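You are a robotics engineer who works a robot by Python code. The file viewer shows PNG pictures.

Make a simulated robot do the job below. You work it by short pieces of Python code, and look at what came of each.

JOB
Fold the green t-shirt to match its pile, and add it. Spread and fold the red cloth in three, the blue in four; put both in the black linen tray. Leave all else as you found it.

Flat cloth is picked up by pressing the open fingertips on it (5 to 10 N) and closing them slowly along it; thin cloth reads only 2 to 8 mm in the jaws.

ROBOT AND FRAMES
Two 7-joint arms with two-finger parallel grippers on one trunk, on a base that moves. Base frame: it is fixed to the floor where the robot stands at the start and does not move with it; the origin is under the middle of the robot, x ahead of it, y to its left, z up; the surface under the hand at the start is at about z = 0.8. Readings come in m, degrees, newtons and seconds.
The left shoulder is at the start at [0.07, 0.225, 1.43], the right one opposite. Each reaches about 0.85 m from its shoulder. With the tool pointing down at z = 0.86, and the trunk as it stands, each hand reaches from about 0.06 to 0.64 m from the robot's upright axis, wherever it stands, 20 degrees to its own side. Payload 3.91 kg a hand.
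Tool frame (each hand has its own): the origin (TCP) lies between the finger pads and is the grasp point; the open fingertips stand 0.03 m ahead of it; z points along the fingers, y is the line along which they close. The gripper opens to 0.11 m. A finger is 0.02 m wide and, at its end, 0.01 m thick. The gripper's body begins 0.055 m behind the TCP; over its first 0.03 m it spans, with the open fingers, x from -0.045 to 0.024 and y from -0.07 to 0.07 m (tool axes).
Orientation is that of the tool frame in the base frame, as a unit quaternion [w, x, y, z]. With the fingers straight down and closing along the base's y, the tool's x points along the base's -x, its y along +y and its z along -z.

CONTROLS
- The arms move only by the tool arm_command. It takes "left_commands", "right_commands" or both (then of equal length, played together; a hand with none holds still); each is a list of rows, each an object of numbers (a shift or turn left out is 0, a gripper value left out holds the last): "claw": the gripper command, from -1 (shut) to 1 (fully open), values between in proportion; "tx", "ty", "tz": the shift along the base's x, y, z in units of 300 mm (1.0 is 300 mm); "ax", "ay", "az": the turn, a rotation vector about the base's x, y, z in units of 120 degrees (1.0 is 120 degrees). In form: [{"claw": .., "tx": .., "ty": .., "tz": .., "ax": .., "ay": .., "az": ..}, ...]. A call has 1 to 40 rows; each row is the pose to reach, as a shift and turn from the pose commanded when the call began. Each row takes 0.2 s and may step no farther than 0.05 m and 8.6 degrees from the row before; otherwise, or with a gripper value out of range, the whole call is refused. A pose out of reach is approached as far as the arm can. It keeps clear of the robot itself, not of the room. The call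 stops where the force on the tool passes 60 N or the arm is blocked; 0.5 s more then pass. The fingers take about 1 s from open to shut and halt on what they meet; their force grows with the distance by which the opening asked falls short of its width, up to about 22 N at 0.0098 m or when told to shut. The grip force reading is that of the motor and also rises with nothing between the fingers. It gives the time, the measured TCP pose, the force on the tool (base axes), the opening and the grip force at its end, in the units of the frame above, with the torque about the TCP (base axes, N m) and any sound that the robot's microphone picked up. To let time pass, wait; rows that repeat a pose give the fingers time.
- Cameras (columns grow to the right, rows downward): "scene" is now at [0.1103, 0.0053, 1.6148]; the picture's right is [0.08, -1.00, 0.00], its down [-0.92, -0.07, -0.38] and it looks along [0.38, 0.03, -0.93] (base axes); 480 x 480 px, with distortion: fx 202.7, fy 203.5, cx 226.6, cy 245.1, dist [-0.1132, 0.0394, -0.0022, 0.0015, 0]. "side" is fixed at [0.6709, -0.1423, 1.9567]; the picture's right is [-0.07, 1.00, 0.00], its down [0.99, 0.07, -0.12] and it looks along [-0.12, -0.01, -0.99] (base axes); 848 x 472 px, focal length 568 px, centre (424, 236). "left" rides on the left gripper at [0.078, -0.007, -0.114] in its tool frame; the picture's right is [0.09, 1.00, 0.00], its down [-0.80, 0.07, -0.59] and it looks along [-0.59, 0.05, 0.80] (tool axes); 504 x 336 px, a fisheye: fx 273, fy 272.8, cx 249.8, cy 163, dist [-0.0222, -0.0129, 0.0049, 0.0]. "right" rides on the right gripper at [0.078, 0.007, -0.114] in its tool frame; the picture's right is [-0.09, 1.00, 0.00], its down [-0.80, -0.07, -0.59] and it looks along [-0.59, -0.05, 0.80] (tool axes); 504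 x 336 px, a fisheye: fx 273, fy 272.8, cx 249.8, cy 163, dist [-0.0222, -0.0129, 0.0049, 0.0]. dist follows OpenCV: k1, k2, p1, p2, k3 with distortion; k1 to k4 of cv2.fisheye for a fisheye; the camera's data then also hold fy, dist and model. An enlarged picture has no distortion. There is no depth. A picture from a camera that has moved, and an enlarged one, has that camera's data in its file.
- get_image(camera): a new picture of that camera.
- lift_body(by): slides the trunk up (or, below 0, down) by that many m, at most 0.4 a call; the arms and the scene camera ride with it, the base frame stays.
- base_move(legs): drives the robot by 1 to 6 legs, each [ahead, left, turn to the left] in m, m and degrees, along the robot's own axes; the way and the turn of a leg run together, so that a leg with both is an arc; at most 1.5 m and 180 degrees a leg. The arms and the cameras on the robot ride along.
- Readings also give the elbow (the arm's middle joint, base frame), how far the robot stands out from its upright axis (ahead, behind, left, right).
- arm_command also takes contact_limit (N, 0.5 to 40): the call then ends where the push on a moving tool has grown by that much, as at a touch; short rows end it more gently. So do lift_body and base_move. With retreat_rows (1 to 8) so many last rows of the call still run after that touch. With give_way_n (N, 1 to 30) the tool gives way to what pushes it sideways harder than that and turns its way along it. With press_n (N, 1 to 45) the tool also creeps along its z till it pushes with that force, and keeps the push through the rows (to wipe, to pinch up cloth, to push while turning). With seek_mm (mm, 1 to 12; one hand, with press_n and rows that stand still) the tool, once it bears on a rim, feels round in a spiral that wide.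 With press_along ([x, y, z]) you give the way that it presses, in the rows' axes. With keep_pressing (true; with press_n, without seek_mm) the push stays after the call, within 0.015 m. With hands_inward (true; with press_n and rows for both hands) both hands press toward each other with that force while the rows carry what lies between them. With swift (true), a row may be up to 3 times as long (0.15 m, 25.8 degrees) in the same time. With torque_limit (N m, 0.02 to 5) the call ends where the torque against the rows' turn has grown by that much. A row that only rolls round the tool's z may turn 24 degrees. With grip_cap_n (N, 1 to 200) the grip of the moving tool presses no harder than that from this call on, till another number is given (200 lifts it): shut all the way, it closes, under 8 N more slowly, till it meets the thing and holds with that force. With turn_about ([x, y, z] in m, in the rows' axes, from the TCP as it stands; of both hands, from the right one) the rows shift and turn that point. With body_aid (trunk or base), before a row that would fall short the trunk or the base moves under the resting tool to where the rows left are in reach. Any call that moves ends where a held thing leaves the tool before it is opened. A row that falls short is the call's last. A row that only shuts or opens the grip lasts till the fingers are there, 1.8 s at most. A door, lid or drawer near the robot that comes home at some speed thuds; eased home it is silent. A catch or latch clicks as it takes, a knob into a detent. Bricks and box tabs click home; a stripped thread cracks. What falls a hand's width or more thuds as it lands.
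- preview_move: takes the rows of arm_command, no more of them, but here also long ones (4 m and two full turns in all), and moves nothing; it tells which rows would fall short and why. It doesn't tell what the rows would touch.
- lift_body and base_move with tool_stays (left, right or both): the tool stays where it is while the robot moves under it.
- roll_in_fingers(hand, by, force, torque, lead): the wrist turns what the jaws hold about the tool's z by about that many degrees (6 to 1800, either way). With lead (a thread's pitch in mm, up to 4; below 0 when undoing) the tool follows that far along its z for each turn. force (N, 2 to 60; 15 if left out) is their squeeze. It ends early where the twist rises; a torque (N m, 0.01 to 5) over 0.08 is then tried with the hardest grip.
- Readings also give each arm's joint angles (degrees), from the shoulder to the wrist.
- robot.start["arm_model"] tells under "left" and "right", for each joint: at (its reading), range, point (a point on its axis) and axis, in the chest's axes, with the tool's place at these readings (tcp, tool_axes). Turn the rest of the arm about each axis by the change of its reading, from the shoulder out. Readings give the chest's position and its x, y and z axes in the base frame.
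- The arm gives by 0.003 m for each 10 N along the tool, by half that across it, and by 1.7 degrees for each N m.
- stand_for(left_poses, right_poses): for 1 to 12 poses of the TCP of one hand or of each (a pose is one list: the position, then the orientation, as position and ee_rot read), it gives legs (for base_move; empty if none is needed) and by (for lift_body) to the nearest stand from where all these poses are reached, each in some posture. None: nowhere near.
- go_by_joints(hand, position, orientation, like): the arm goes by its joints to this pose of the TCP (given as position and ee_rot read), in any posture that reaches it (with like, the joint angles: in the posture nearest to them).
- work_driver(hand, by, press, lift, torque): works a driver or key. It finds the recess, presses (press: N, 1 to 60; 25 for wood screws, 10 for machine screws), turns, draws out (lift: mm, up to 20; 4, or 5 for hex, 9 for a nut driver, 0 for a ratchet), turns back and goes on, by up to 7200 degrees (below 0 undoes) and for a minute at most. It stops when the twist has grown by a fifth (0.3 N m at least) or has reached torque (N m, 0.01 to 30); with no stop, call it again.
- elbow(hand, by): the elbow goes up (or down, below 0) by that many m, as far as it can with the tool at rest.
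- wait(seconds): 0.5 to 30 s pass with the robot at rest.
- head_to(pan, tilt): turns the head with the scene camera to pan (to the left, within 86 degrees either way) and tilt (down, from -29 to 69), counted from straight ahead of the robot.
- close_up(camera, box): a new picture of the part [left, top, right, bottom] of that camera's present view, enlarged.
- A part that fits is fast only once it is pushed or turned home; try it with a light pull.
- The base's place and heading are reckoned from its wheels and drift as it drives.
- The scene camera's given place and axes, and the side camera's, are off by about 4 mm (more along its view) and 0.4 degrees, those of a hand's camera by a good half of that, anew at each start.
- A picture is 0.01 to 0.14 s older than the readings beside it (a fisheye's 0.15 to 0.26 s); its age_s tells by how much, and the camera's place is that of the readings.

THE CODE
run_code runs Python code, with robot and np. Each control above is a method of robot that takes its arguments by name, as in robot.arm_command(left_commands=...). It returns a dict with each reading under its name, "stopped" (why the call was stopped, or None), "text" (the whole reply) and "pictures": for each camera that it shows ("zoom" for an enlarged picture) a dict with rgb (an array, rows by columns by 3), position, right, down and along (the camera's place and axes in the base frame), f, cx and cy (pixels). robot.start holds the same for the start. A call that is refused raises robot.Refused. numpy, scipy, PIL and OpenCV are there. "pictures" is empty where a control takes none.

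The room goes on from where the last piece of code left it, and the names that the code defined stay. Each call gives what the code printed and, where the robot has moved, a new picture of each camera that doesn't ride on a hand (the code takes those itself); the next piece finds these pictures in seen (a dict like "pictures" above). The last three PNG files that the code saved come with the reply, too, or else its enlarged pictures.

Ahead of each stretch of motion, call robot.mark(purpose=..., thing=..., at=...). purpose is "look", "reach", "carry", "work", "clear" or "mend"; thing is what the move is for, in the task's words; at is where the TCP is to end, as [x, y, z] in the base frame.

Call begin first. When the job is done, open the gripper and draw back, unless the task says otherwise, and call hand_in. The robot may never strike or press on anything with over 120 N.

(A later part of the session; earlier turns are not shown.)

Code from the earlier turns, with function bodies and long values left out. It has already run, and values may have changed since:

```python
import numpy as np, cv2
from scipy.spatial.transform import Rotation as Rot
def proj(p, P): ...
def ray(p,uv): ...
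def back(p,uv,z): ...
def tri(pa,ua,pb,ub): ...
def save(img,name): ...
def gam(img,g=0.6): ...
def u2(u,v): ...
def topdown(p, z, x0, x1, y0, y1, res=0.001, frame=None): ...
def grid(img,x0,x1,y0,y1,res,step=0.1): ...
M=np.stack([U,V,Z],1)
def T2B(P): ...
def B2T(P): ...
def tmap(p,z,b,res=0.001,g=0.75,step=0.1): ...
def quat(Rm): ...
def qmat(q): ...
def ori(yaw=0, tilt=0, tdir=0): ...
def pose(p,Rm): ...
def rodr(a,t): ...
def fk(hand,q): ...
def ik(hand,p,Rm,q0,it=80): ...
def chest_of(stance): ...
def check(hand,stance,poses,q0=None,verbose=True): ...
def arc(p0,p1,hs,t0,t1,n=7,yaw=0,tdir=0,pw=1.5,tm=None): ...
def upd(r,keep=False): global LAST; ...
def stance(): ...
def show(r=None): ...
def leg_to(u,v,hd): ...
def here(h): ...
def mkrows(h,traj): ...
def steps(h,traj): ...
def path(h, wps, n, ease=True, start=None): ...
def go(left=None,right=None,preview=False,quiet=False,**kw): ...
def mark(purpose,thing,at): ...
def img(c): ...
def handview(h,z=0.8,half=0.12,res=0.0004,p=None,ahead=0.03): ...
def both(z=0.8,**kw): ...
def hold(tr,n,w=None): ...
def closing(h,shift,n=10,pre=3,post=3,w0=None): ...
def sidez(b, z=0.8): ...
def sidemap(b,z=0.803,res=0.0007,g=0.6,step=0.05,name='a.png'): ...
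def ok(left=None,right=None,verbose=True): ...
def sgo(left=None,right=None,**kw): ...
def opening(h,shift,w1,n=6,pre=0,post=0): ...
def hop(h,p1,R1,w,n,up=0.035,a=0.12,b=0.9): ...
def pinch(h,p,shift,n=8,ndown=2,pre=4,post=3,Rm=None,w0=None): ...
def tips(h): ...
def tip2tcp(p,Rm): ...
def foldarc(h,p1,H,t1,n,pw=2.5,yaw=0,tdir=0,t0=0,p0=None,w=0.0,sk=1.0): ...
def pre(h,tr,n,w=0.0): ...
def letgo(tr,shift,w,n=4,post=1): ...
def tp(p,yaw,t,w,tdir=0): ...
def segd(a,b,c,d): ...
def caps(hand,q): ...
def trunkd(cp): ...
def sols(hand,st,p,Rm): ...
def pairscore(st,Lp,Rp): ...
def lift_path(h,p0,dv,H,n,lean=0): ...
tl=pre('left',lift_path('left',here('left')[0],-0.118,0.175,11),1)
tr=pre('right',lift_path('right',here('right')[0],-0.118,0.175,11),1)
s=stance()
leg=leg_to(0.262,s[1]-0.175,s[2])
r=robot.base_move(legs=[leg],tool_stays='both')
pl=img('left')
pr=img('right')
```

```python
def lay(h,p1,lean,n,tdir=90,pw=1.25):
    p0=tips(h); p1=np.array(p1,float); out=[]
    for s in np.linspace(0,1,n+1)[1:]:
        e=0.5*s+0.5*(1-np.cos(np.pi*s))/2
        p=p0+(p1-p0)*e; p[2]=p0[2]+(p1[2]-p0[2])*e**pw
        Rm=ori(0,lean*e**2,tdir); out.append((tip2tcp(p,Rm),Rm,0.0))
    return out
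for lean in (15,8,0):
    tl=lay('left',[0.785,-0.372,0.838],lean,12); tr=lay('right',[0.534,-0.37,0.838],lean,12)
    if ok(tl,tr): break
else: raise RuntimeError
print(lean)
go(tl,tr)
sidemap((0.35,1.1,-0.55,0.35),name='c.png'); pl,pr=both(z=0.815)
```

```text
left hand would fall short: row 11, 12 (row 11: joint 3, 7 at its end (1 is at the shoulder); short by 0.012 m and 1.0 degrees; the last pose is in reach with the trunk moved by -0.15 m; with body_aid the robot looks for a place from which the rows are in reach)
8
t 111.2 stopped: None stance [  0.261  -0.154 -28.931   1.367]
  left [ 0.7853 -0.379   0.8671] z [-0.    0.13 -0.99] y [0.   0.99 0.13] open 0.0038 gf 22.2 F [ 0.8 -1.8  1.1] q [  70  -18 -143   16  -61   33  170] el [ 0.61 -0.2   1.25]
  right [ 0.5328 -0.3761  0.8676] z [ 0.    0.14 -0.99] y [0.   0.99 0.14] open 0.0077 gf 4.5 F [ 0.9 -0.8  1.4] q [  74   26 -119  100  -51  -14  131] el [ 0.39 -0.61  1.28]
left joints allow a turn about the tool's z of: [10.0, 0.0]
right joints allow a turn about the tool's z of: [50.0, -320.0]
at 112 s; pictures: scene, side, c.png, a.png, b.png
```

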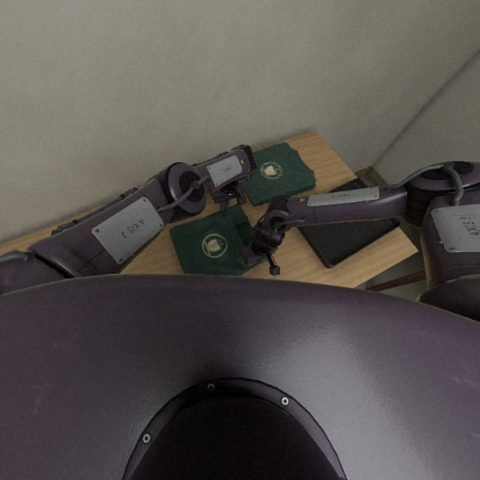

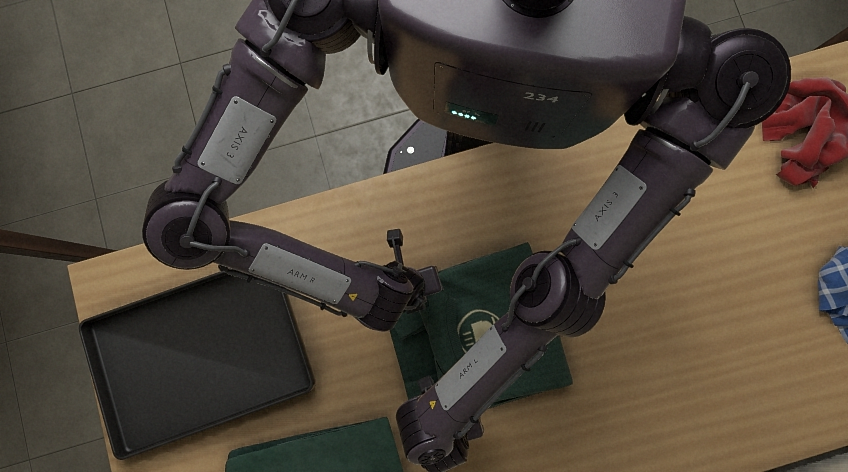

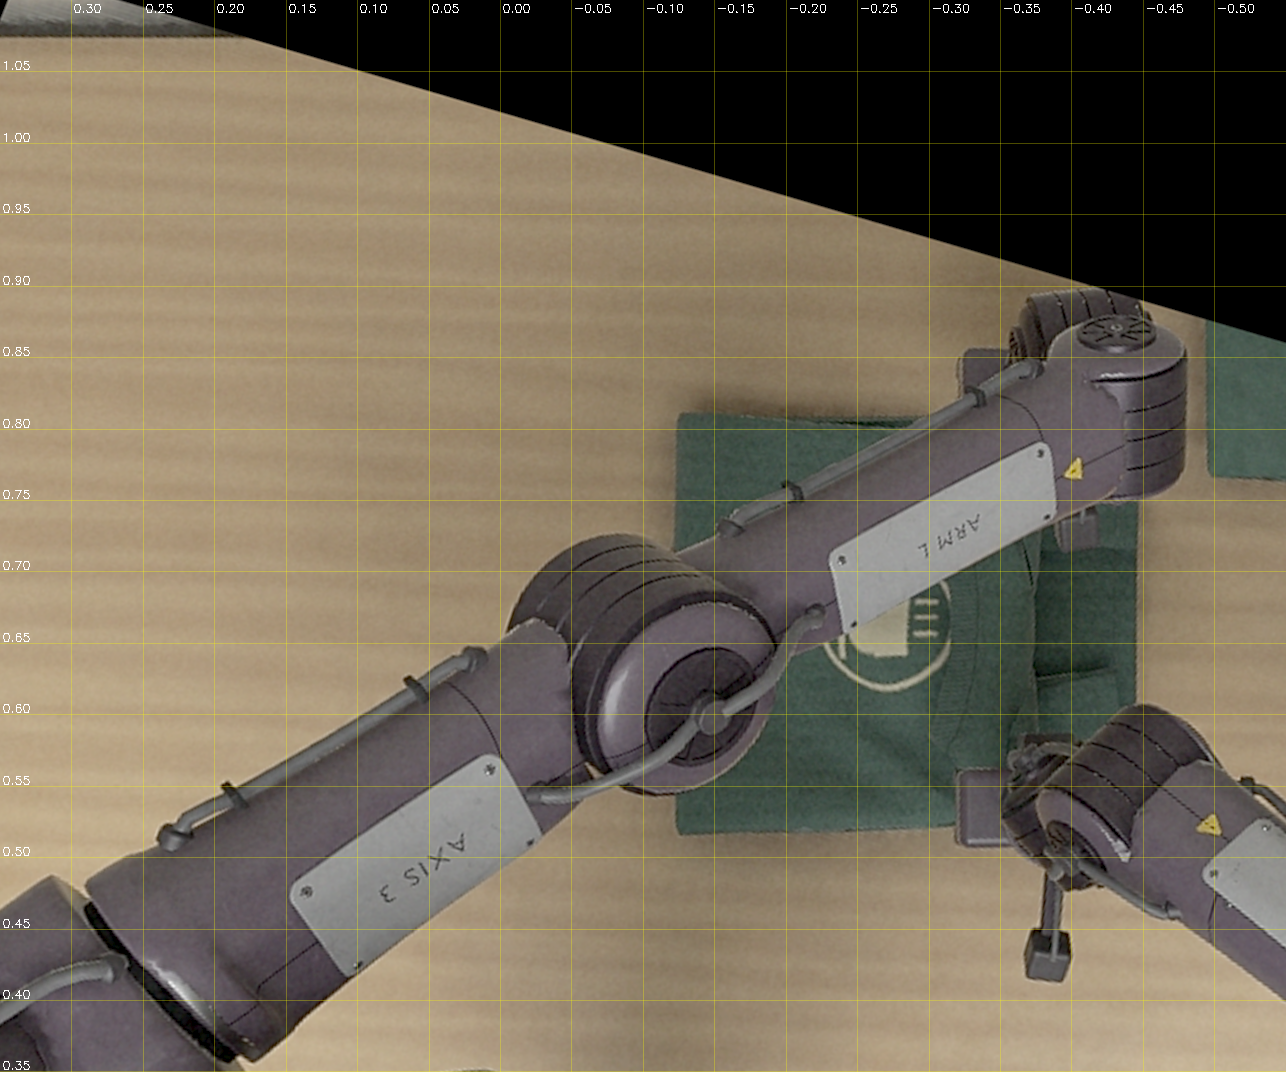

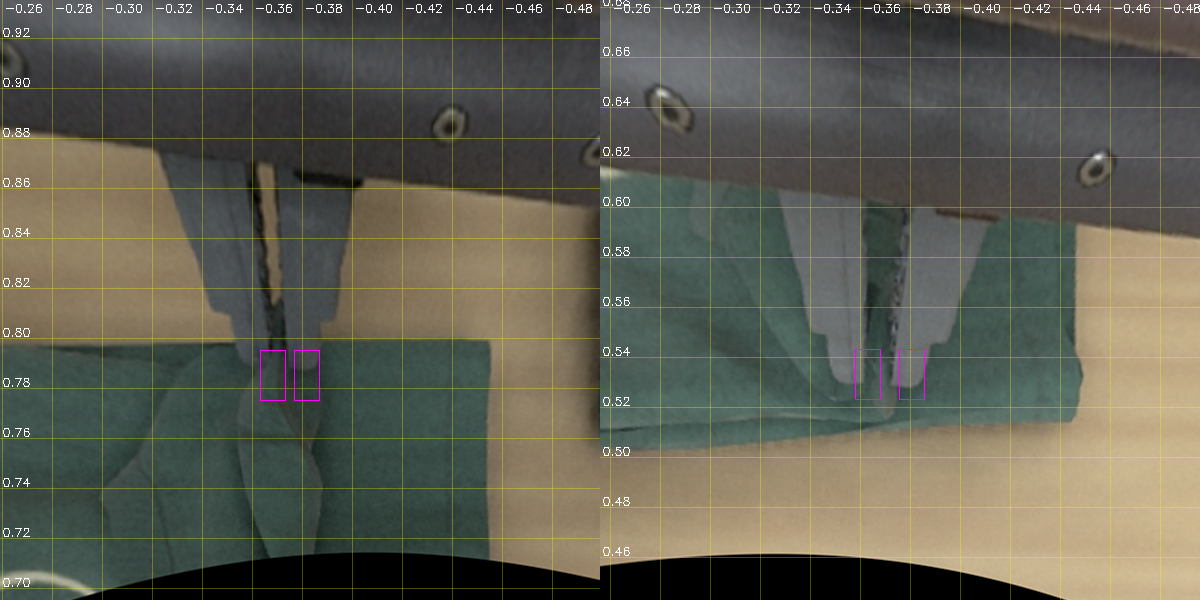

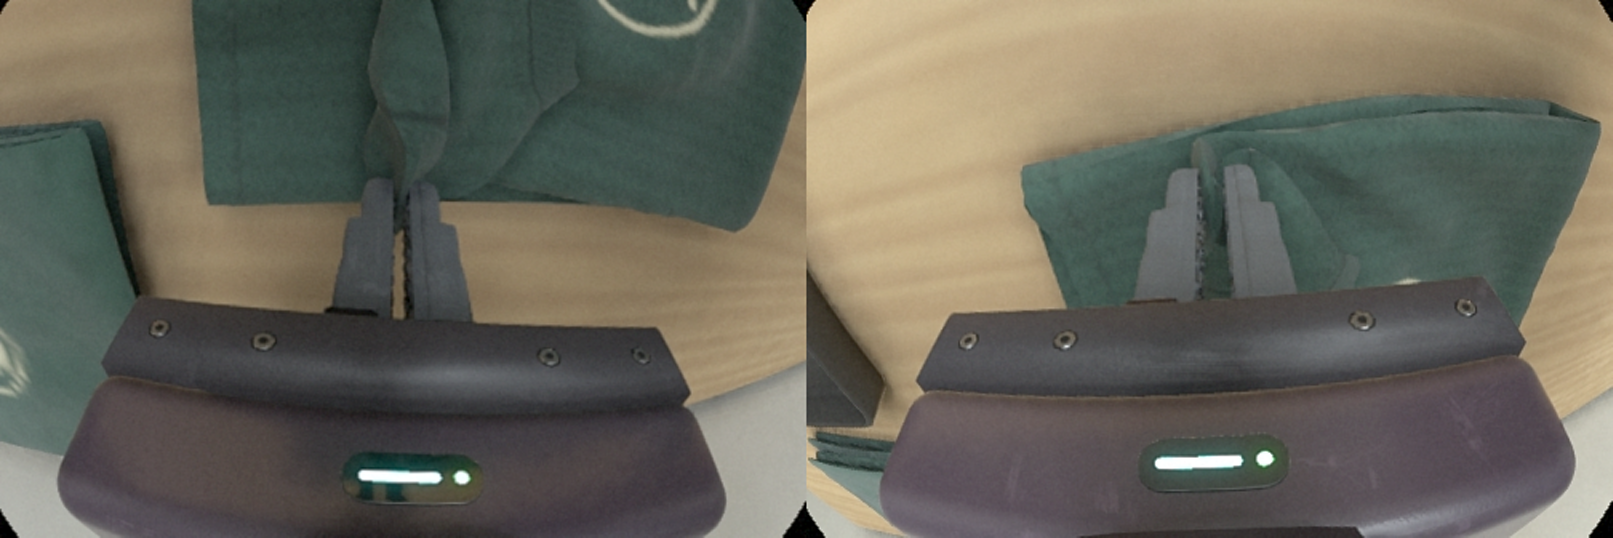

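```python
mark('work','green t-shirt',[0.74,-0.47,0.86])
s=stance(); leg=leg_to(0.262,-0.315,s[2]); print(leg)
r=robot.base_move(legs=[leg],tool_stays='both'); upd(r); show(); print(r['text'].split('head pan')[-1])
zs=sidemap((0.46,0.86,-0.52,-0.06),z=0.82,res=0.0004,step=0.02,name='c.png')
pl=img('left'); pr=img('right')
bb=(0.48,0.85,-0.50,-0.2)
save(np.hstack([tmap(pl,0.82,bb,0.0004,0.6,0.02),tmap(pr,0.82,bb,0.0004,0.6,0.02)]),'a.png')
sc_=img('scene'); uv=proj(sc_,T2B([0.66,-0.3,0.82])); 
zz=robot.close_up(camera='scene',box=[int(uv[0]-55),int(uv[1]-55),int(uv[0]+55),int(uv[1]+55)])['pictures']['zoom']
save(cv2.resize(gam(zz['rgb'],0.55),None,fx=2,fy=2,interpolation=cv2.INTER_CUBIC),'b.png')
```

```text
[0.07899411134722427, -0.1402473579301651, 0.0]
t 115.7 stopped: None stance [  0.263  -0.307 -28.831   1.367]
  left [ 0.786  -0.3724  0.8676] z [ 0.    0.14 -0.99] y [0.   0.99 0.14] open 0.0038 gf 22.1 F [ 0.3 -1.5  0.8] q [  80   23 -123   73  -60    0  172] el [ 0.73 -0.19  1.31]
  right [ 0.5346 -0.3702  0.8679] z [ 0.    0.14 -0.99] y [0.   0.99 0.14] open 0.0077 gf 4.9 F [-0.3 -1.1  0.4] q [  66    2 -114   93  -58  -22  149] el [ 0.46 -0.66  1.24]
, tilt: [4.4, 67.6]
at 116 s; pictures: scene, side, c.png, a.png, b.png
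```

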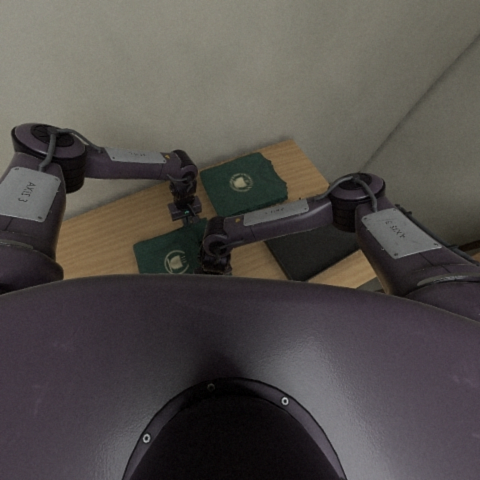

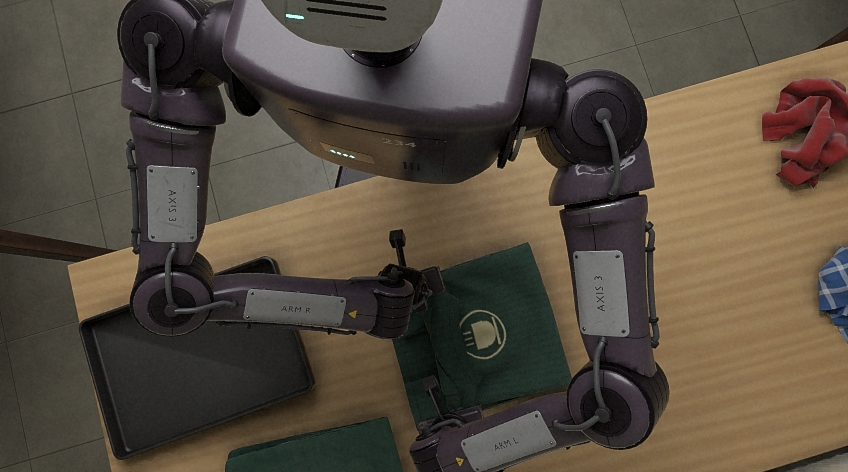

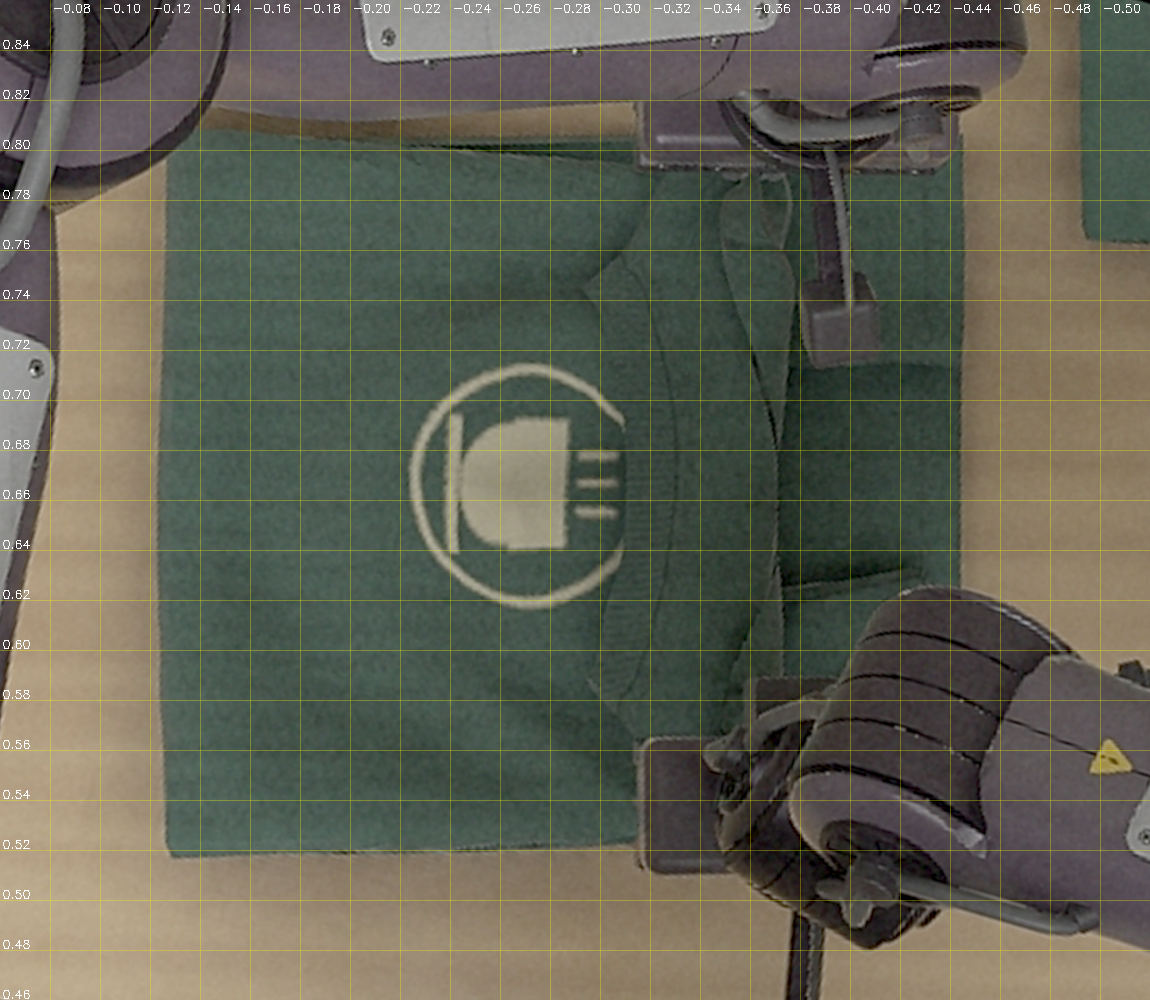

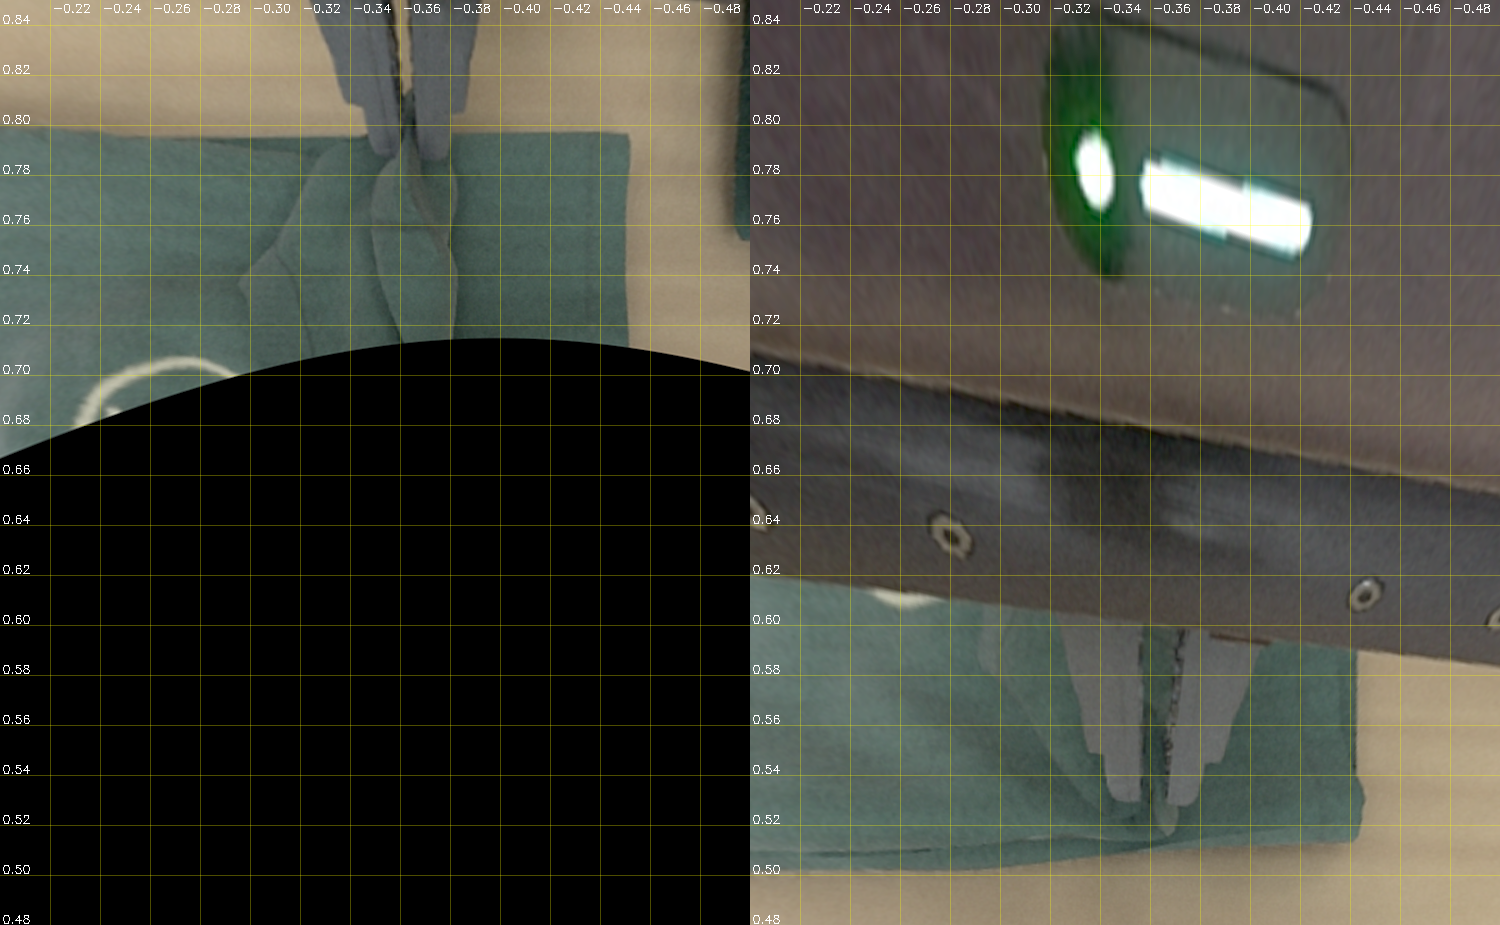

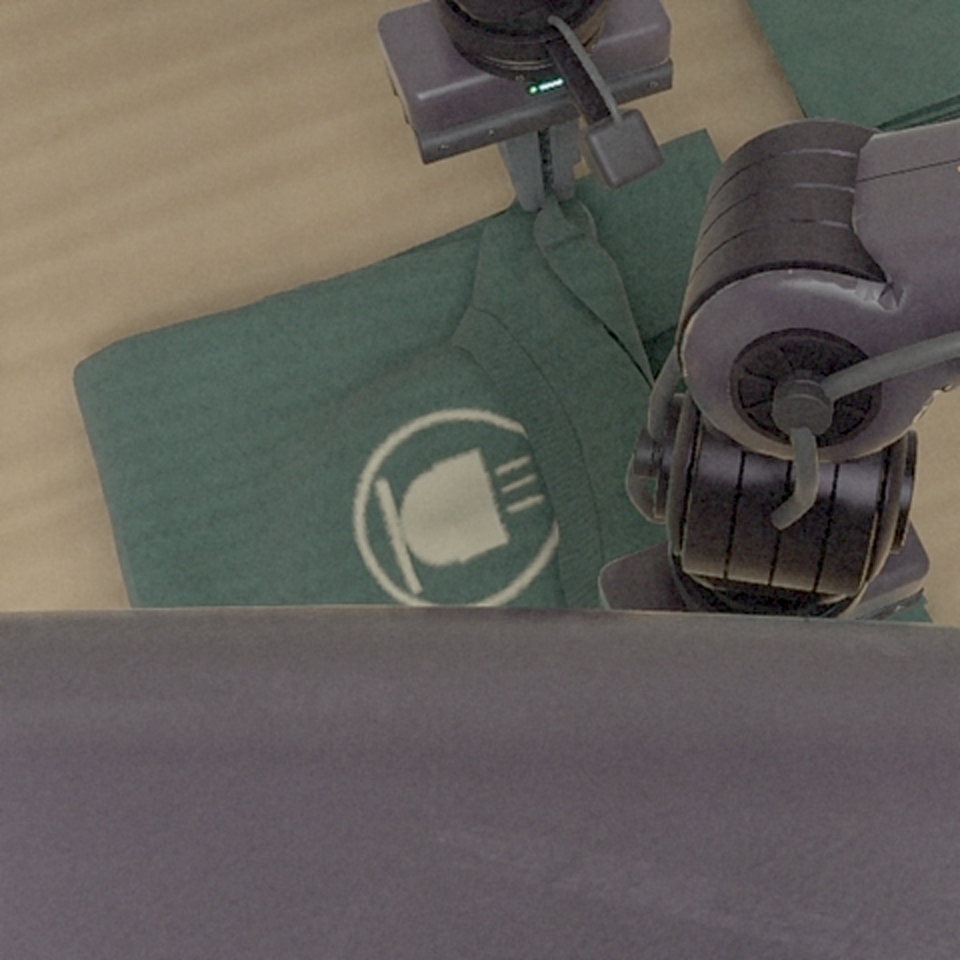

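```python
mark('work','green t-shirt',[0.755,-0.47,0.86])
def tq(p,yaw,lean,w): return tp(p,yaw,lean,w,tdir=90)
tl=path('left',[tq([0.786,-0.37,0.832],0,8,0)],1); tr=path('right',[tq([0.535,-0.368,0.832],0,8,0)],1)
tl=letgo(tl,[0,-0.012,0.006],0.036,n=3,post=2); tr=letgo(tr,[0,-0.012,0.006],0.036,n=3,post=2)
tl+=path('left',[tq([0.782,-0.375,0.865],-4,4,0.036),tq([0.765,-0.33,0.868],-12,0,0.012),tq([0.757,-0.312,0.85],-15,0,0.0)],7,start=tl[-1])
tr+=path('right',[tq([0.538,-0.373,0.865],0,4,0.036),tq([0.553,-0.33,0.868],0,0,0.012),tq([0.56,-0.314,0.85],0,0,0.0)],7,start=tr[-1])
sgo(tl,tr)
zs=sidemap((0.46,0.86,-0.52,-0.06),z=0.82,res=0.0004,step=0.02,name='c.png'); pl,pr=both(z=0.822)
```

```text
t 119.4 stopped: None stance [  0.263  -0.307 -28.831   1.367]
  left [ 0.7577 -0.3135  0.8803] z [-0. -0. -1.] y [ 0.26  0.97 -0.  ] open 0.0 gf 17.3 F [ 0.8 -0.3  1.1] q [  74   45 -111   92  -58  -12  150] el [ 0.72 -0.07  1.3 ]
  right [ 0.5598 -0.315   0.8801] z [ 0. -0. -1.] y [-0.  1. -0.] open 0.0 gf 17.1 F [ 0.8 -0.1 -0.1] q [  65  -15 -113   79  -70  -21  156] el [ 0.49 -0.58  1.24]
left joints allow a turn about the tool's z of: [330.0, -30.0]
right joints allow a turn about the tool's z of: [30.0, -50.0]
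at 119 s; pictures: scene, side, c.png, a.png, b.png
```

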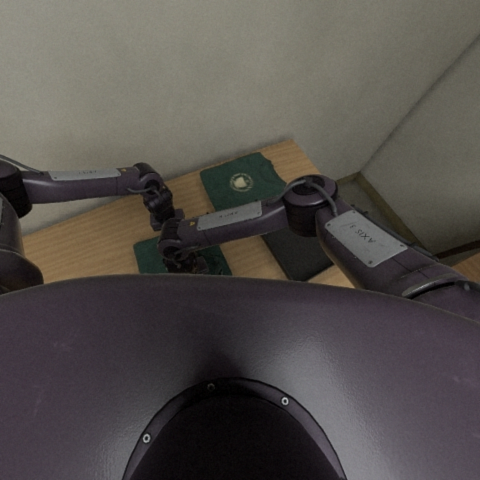

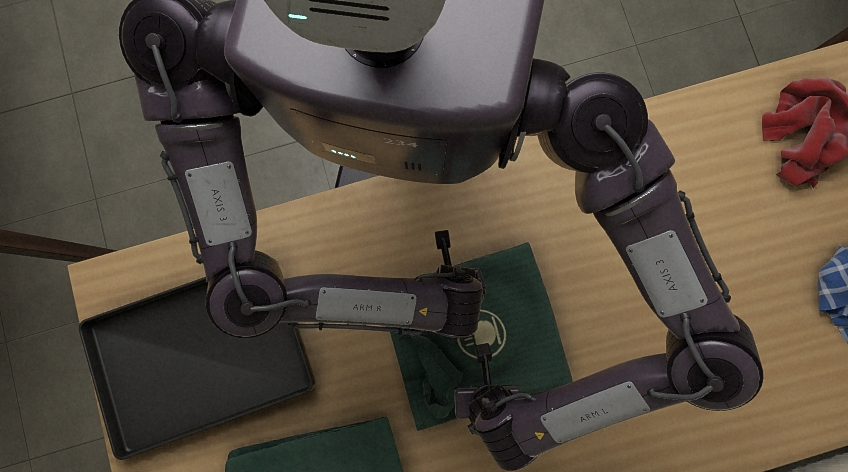

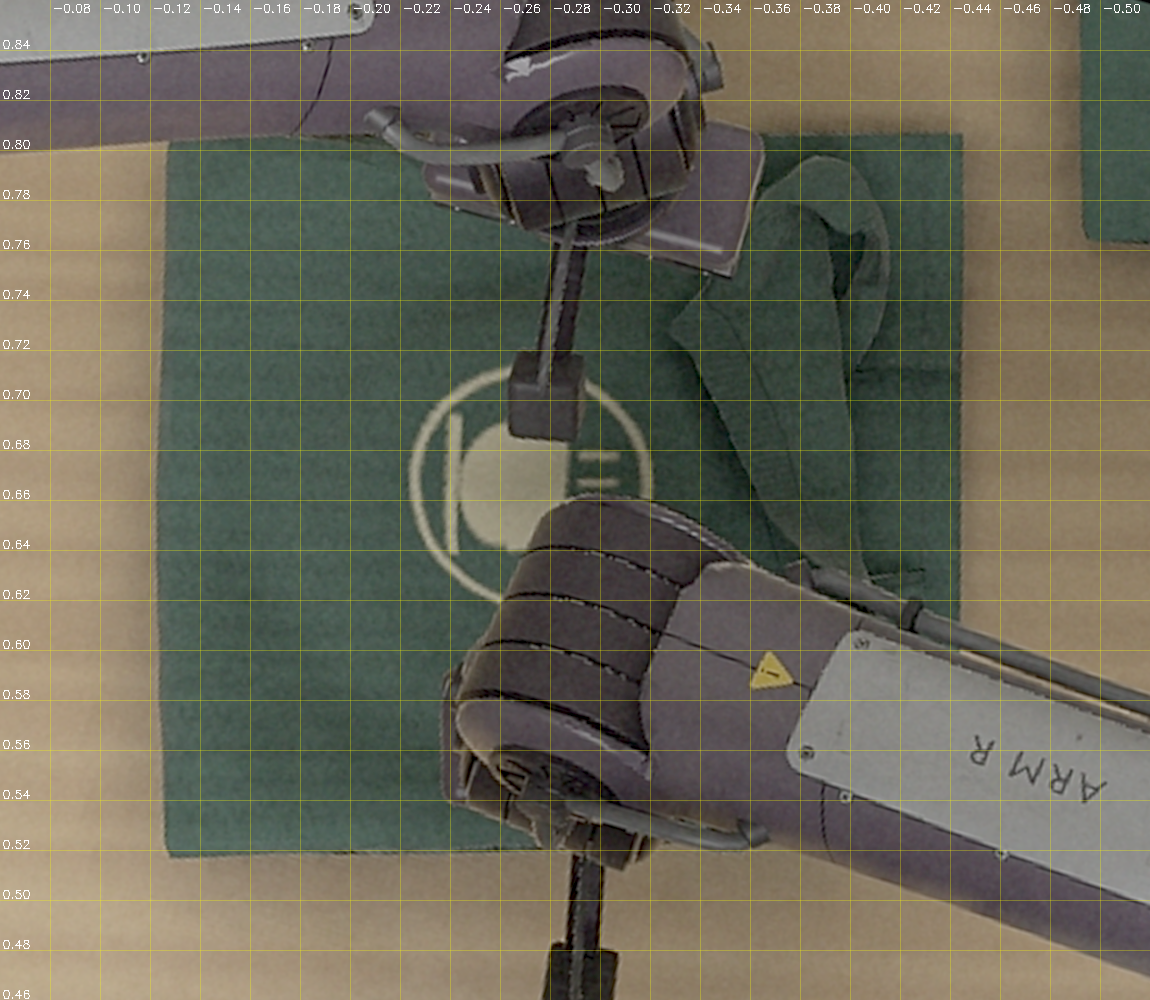

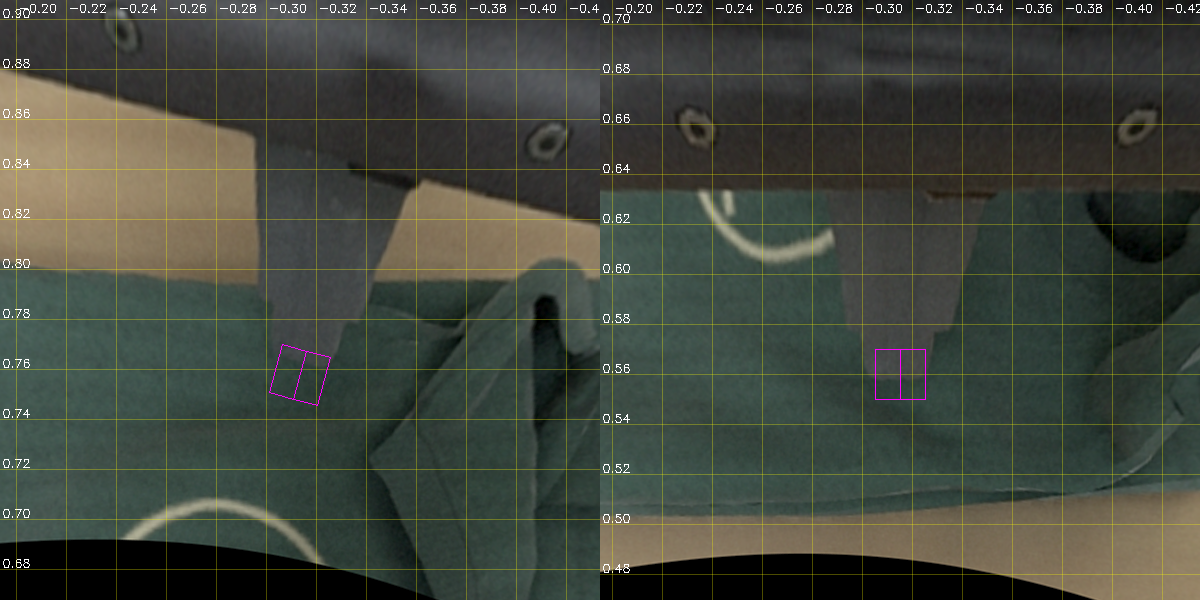

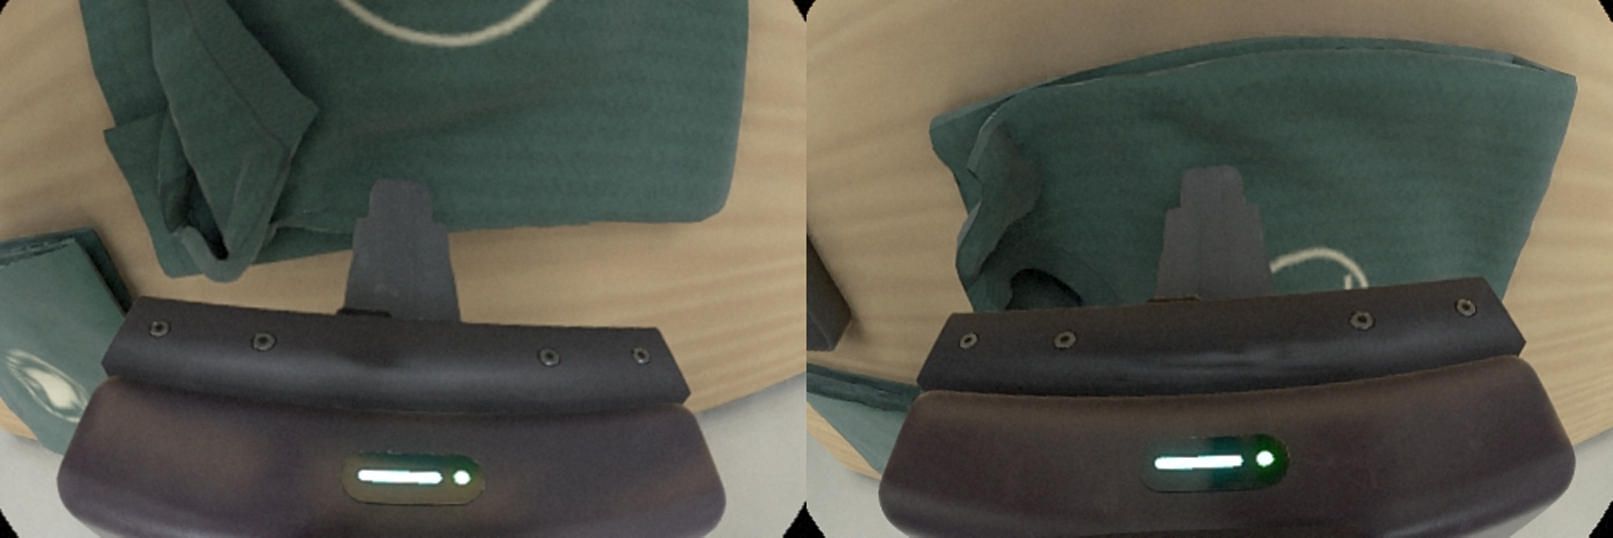

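```python
tl=path('left',[tq([0.753,-0.325,0.829],-15,0,0),tq([0.752,-0.39,0.825],-15,-3,0),tq([0.752,-0.455,0.821],-15,-6,0),tq([0.754,-0.472,0.832],-15,-6,0),tq([0.765,-0.465,0.885],-12,-2,0)],15,ease=False)
tr=path('right',[tq([0.565,-0.35,0.832],0,0,0),tq([0.568,-0.40,0.825],0,-3,0),tq([0.568,-0.46,0.820],0,-6,0),tq([0.566,-0.478,0.83],0,-6,0),tq([0.55,-0.468,0.885],0,-2,0)],15,ease=False)
sgo(tl,tr)
zs=sidemap((0.46,0.86,-0.52,-0.06),z=0.82,res=0.0004,step=0.02,name='c.png'); pl,pr=both(z=0.818)
```

```text
t 122.9 stopped: None stance [  0.263  -0.307 -28.831   1.368]
  left [ 0.7652 -0.4662  0.9154] z [ 0.   -0.04 -1.  ] y [ 0.21  0.98 -0.04] open 0.0 gf 16.8 F [ 1.9 -1.   1.3] q [  76   22 -104   74  -65   -7  159] el [ 0.72 -0.19  1.29]
  right [ 0.55   -0.4683  0.915 ] z [ 0.   -0.04 -1.  ] y [-0.    1.   -0.04] open 0.0 gf 17.4 F [ 0.7 -0.6 -0.1] q [  75   10 -112  101  -70  -20  151] el [ 0.45 -0.71  1.28]
left joints allow a turn about the tool's z of: [350.0, -20.0]
right joints allow a turn about the tool's z of: [30.0, -340.0]
at 123 s; pictures: scene, side, c.png, a.png, b.png
```

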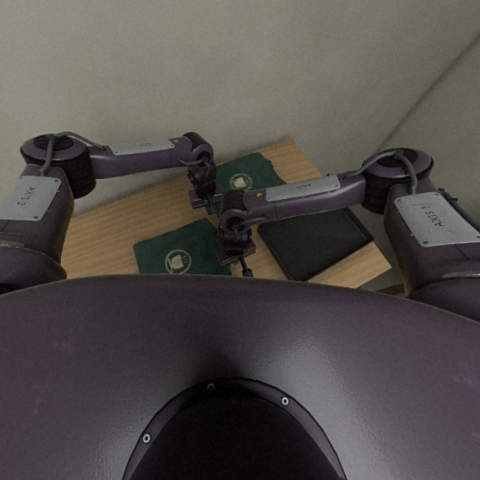

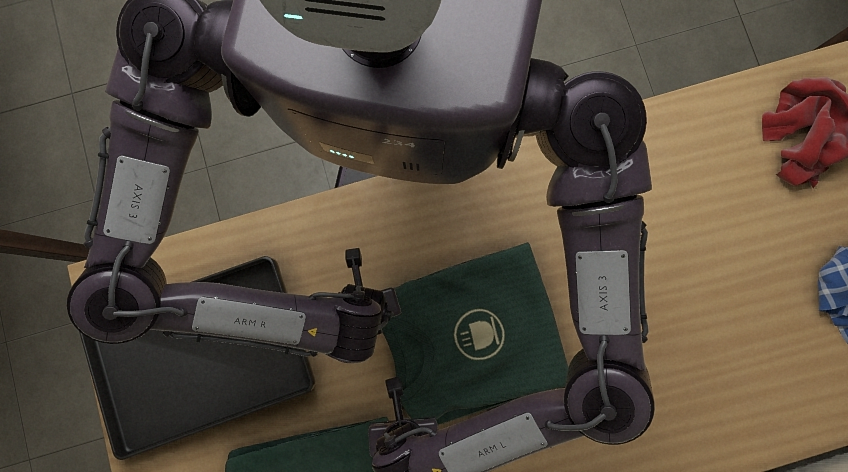

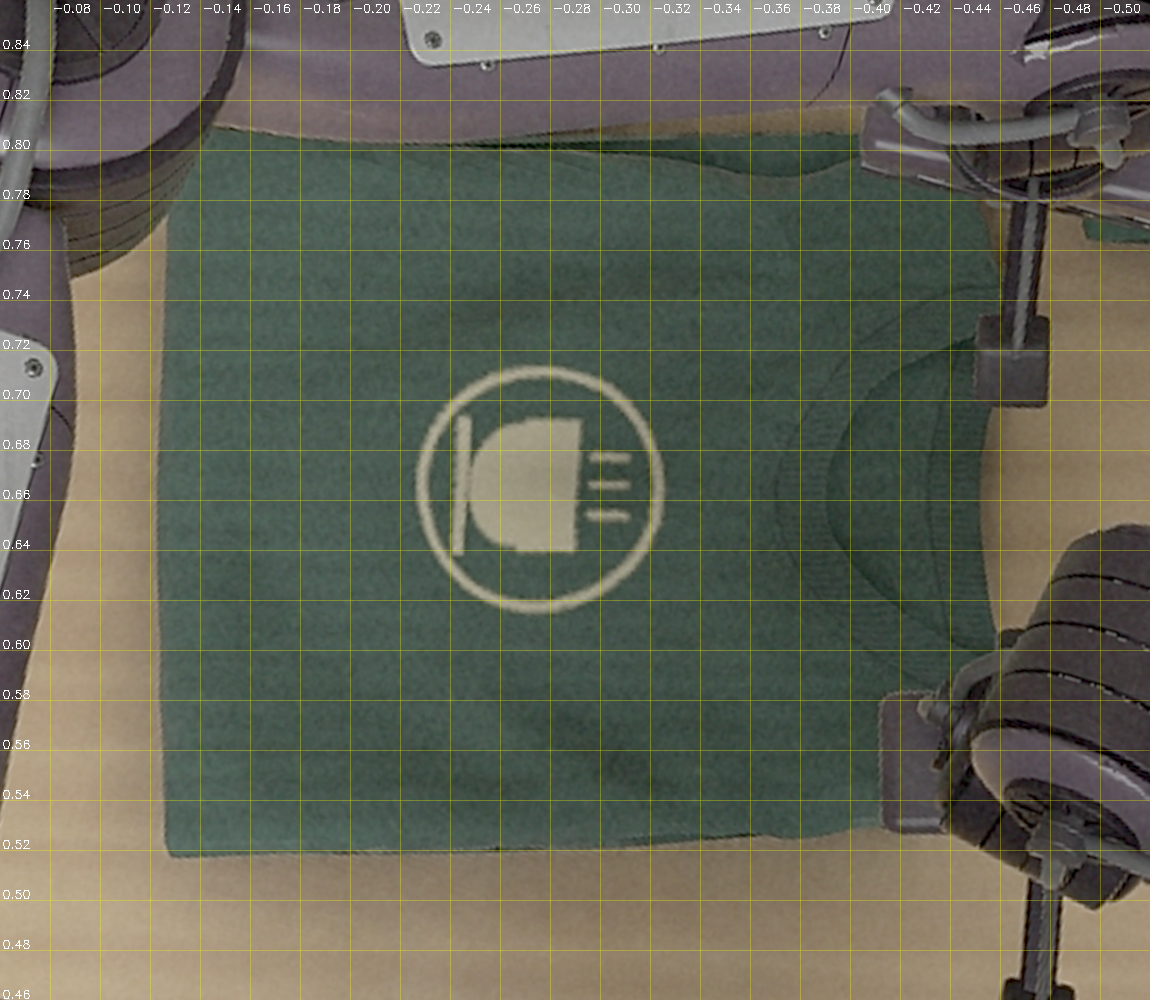

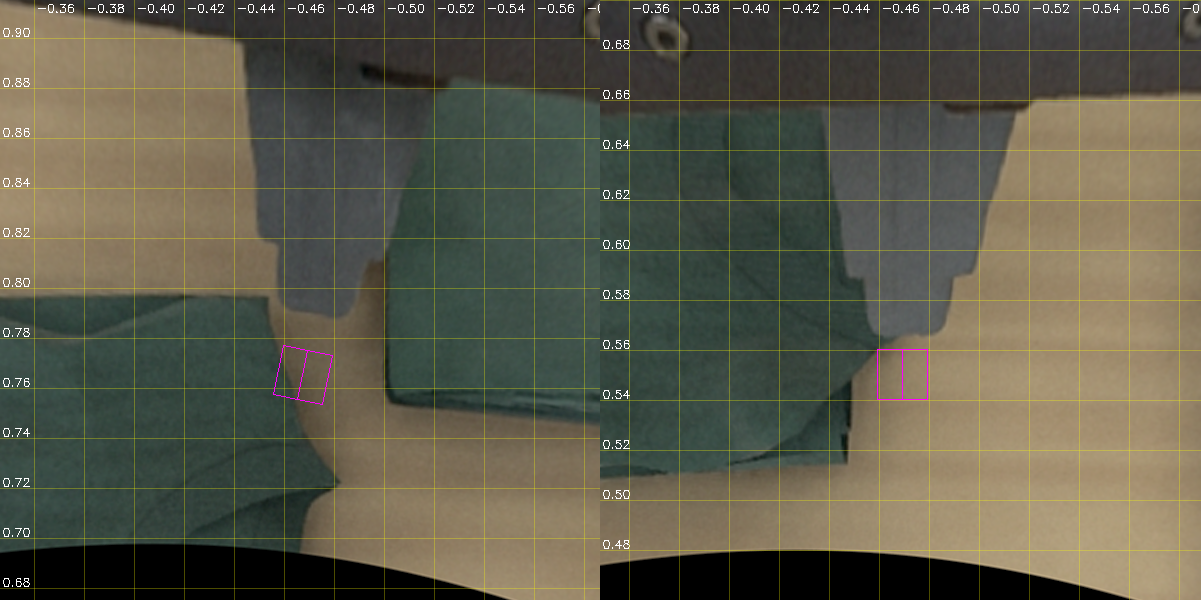

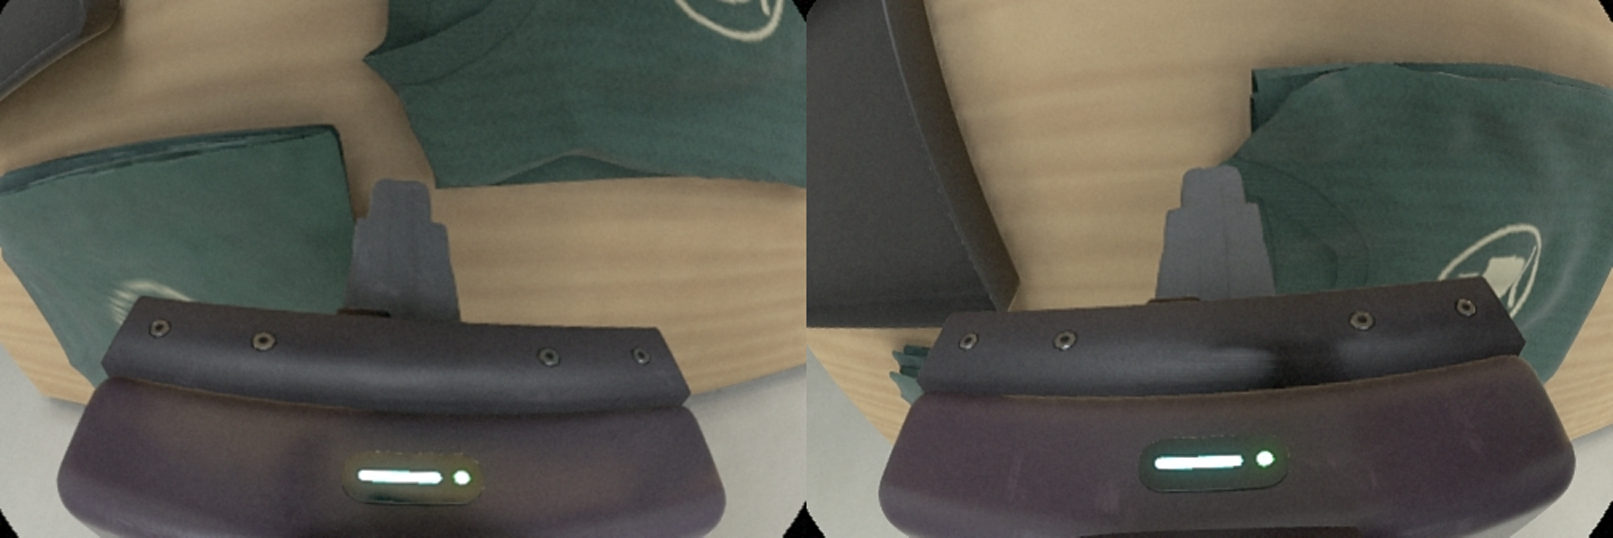

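```python
sc_=img('scene'); uv=proj(sc_,T2B([0.89,-0.67,0.83]))
zp=robot.close_up(camera='scene',box=[int(uv[0]-52),int(uv[1]-52),int(uv[0]+52),int(uv[1]+52)])['pictures']['zoom']
save(tmap(zp,0.83,(0.68,1.1,-0.92,-0.42),0.0005,0.6,0.05),'a.png')
save(tmap(pl,0.83,(0.68,1.1,-0.92,-0.42),0.0005,0.6,0.05),'b.png')
def o2(yaw,lv,lu):
    # lean lv toward +v, then lu toward +u
    return M@Rot.from_rotvec(np.array([0,-1,0])*np.radians(lu)).as_matrix()@M.T@ori(yaw,lv,90)
for zt in (1.22,1.26,1.30):
    print(zt)
    for name,uf,un,zz,lv,lu in (('pinch',0.765,0.54,0.84,12,0),('mid',0.88,0.655,0.95,12,8),('top',1.005,0.78,1.0,12,0),('top15',1.005,0.78,1.0,12,15),('end',1.005,0.78,0.87,12,0),('end10',1.005,0.78,0.87,12,10),('end0',1.005,0.78,0.87,0,10)):
        row=[pairscore((0.265,dv,-29,zt),([uf,0,zz],o2(-8,lv,lu)),([un,0,zz],o2(0,lv,lu*0.7))) for dv in (-0.05,0,0.04,0.08,0.11,0.14)]
        print('  %6s'%name,' '.join('%5.2f'%x for x in row))
```

```text
1.22
   pinch -2.00  0.04  0.06  0.07  0.07  0.07
     mid -2.00 -2.00  0.07  0.07  0.07  0.07
     top -1.00 -1.00 -1.00 -2.00 -2.00 -1.00
   top15 -2.00 -2.00 -2.00 -2.00 -2.00  0.03
     end -2.00 -2.00 -2.00 -1.00 -1.00 -1.00
   end10 -2.00 -2.00 -2.00 -2.00 -2.00 -1.00
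    end0 -2.00 -2.00 -2.00 -2.00 -2.00 -2.00
1.26
   pinch -2.00  0.07  0.07  0.07  0.07  0.07
     mid -2.00 -2.00  0.07  0.07  0.07  0.07
     top -2.00 -2.00 -2.00 -2.00 -1.00 -1.00
   top15 -2.00 -2.00 -2.00 -2.00 -2.00  0.03
     end -2.00 -2.00 -2.00 -1.00 -1.00 -1.00
   end10 -2.00 -2.00 -2.00 -2.00 -1.00 -1.00
    end0 -2.00 -2.00 -2.00 -2.00 -2.00 -2.00
1.3
   pinch -2.00  0.07  0.07  0.07  0.07  0.07
     mid -2.00 -2.00  0.07  0.07  0.07  0.07
     top -2.00 -2.00 -2.00 -2.00 -1.00 -1.00
   top15 -2.00 -2.00 -2.00 -2.00 -2.00  0.04
     end -2.00 -2.00 -1.00 -1.00 -1.00 -1.00
   end10 -2.00 -2.00 -2.00 -1.00 -1.00 -1.00
    end0 -2.00 -2.00 -2.00 -2.00 -2.00 -1.00
at 123 s; pictures: a.png, b.png
```

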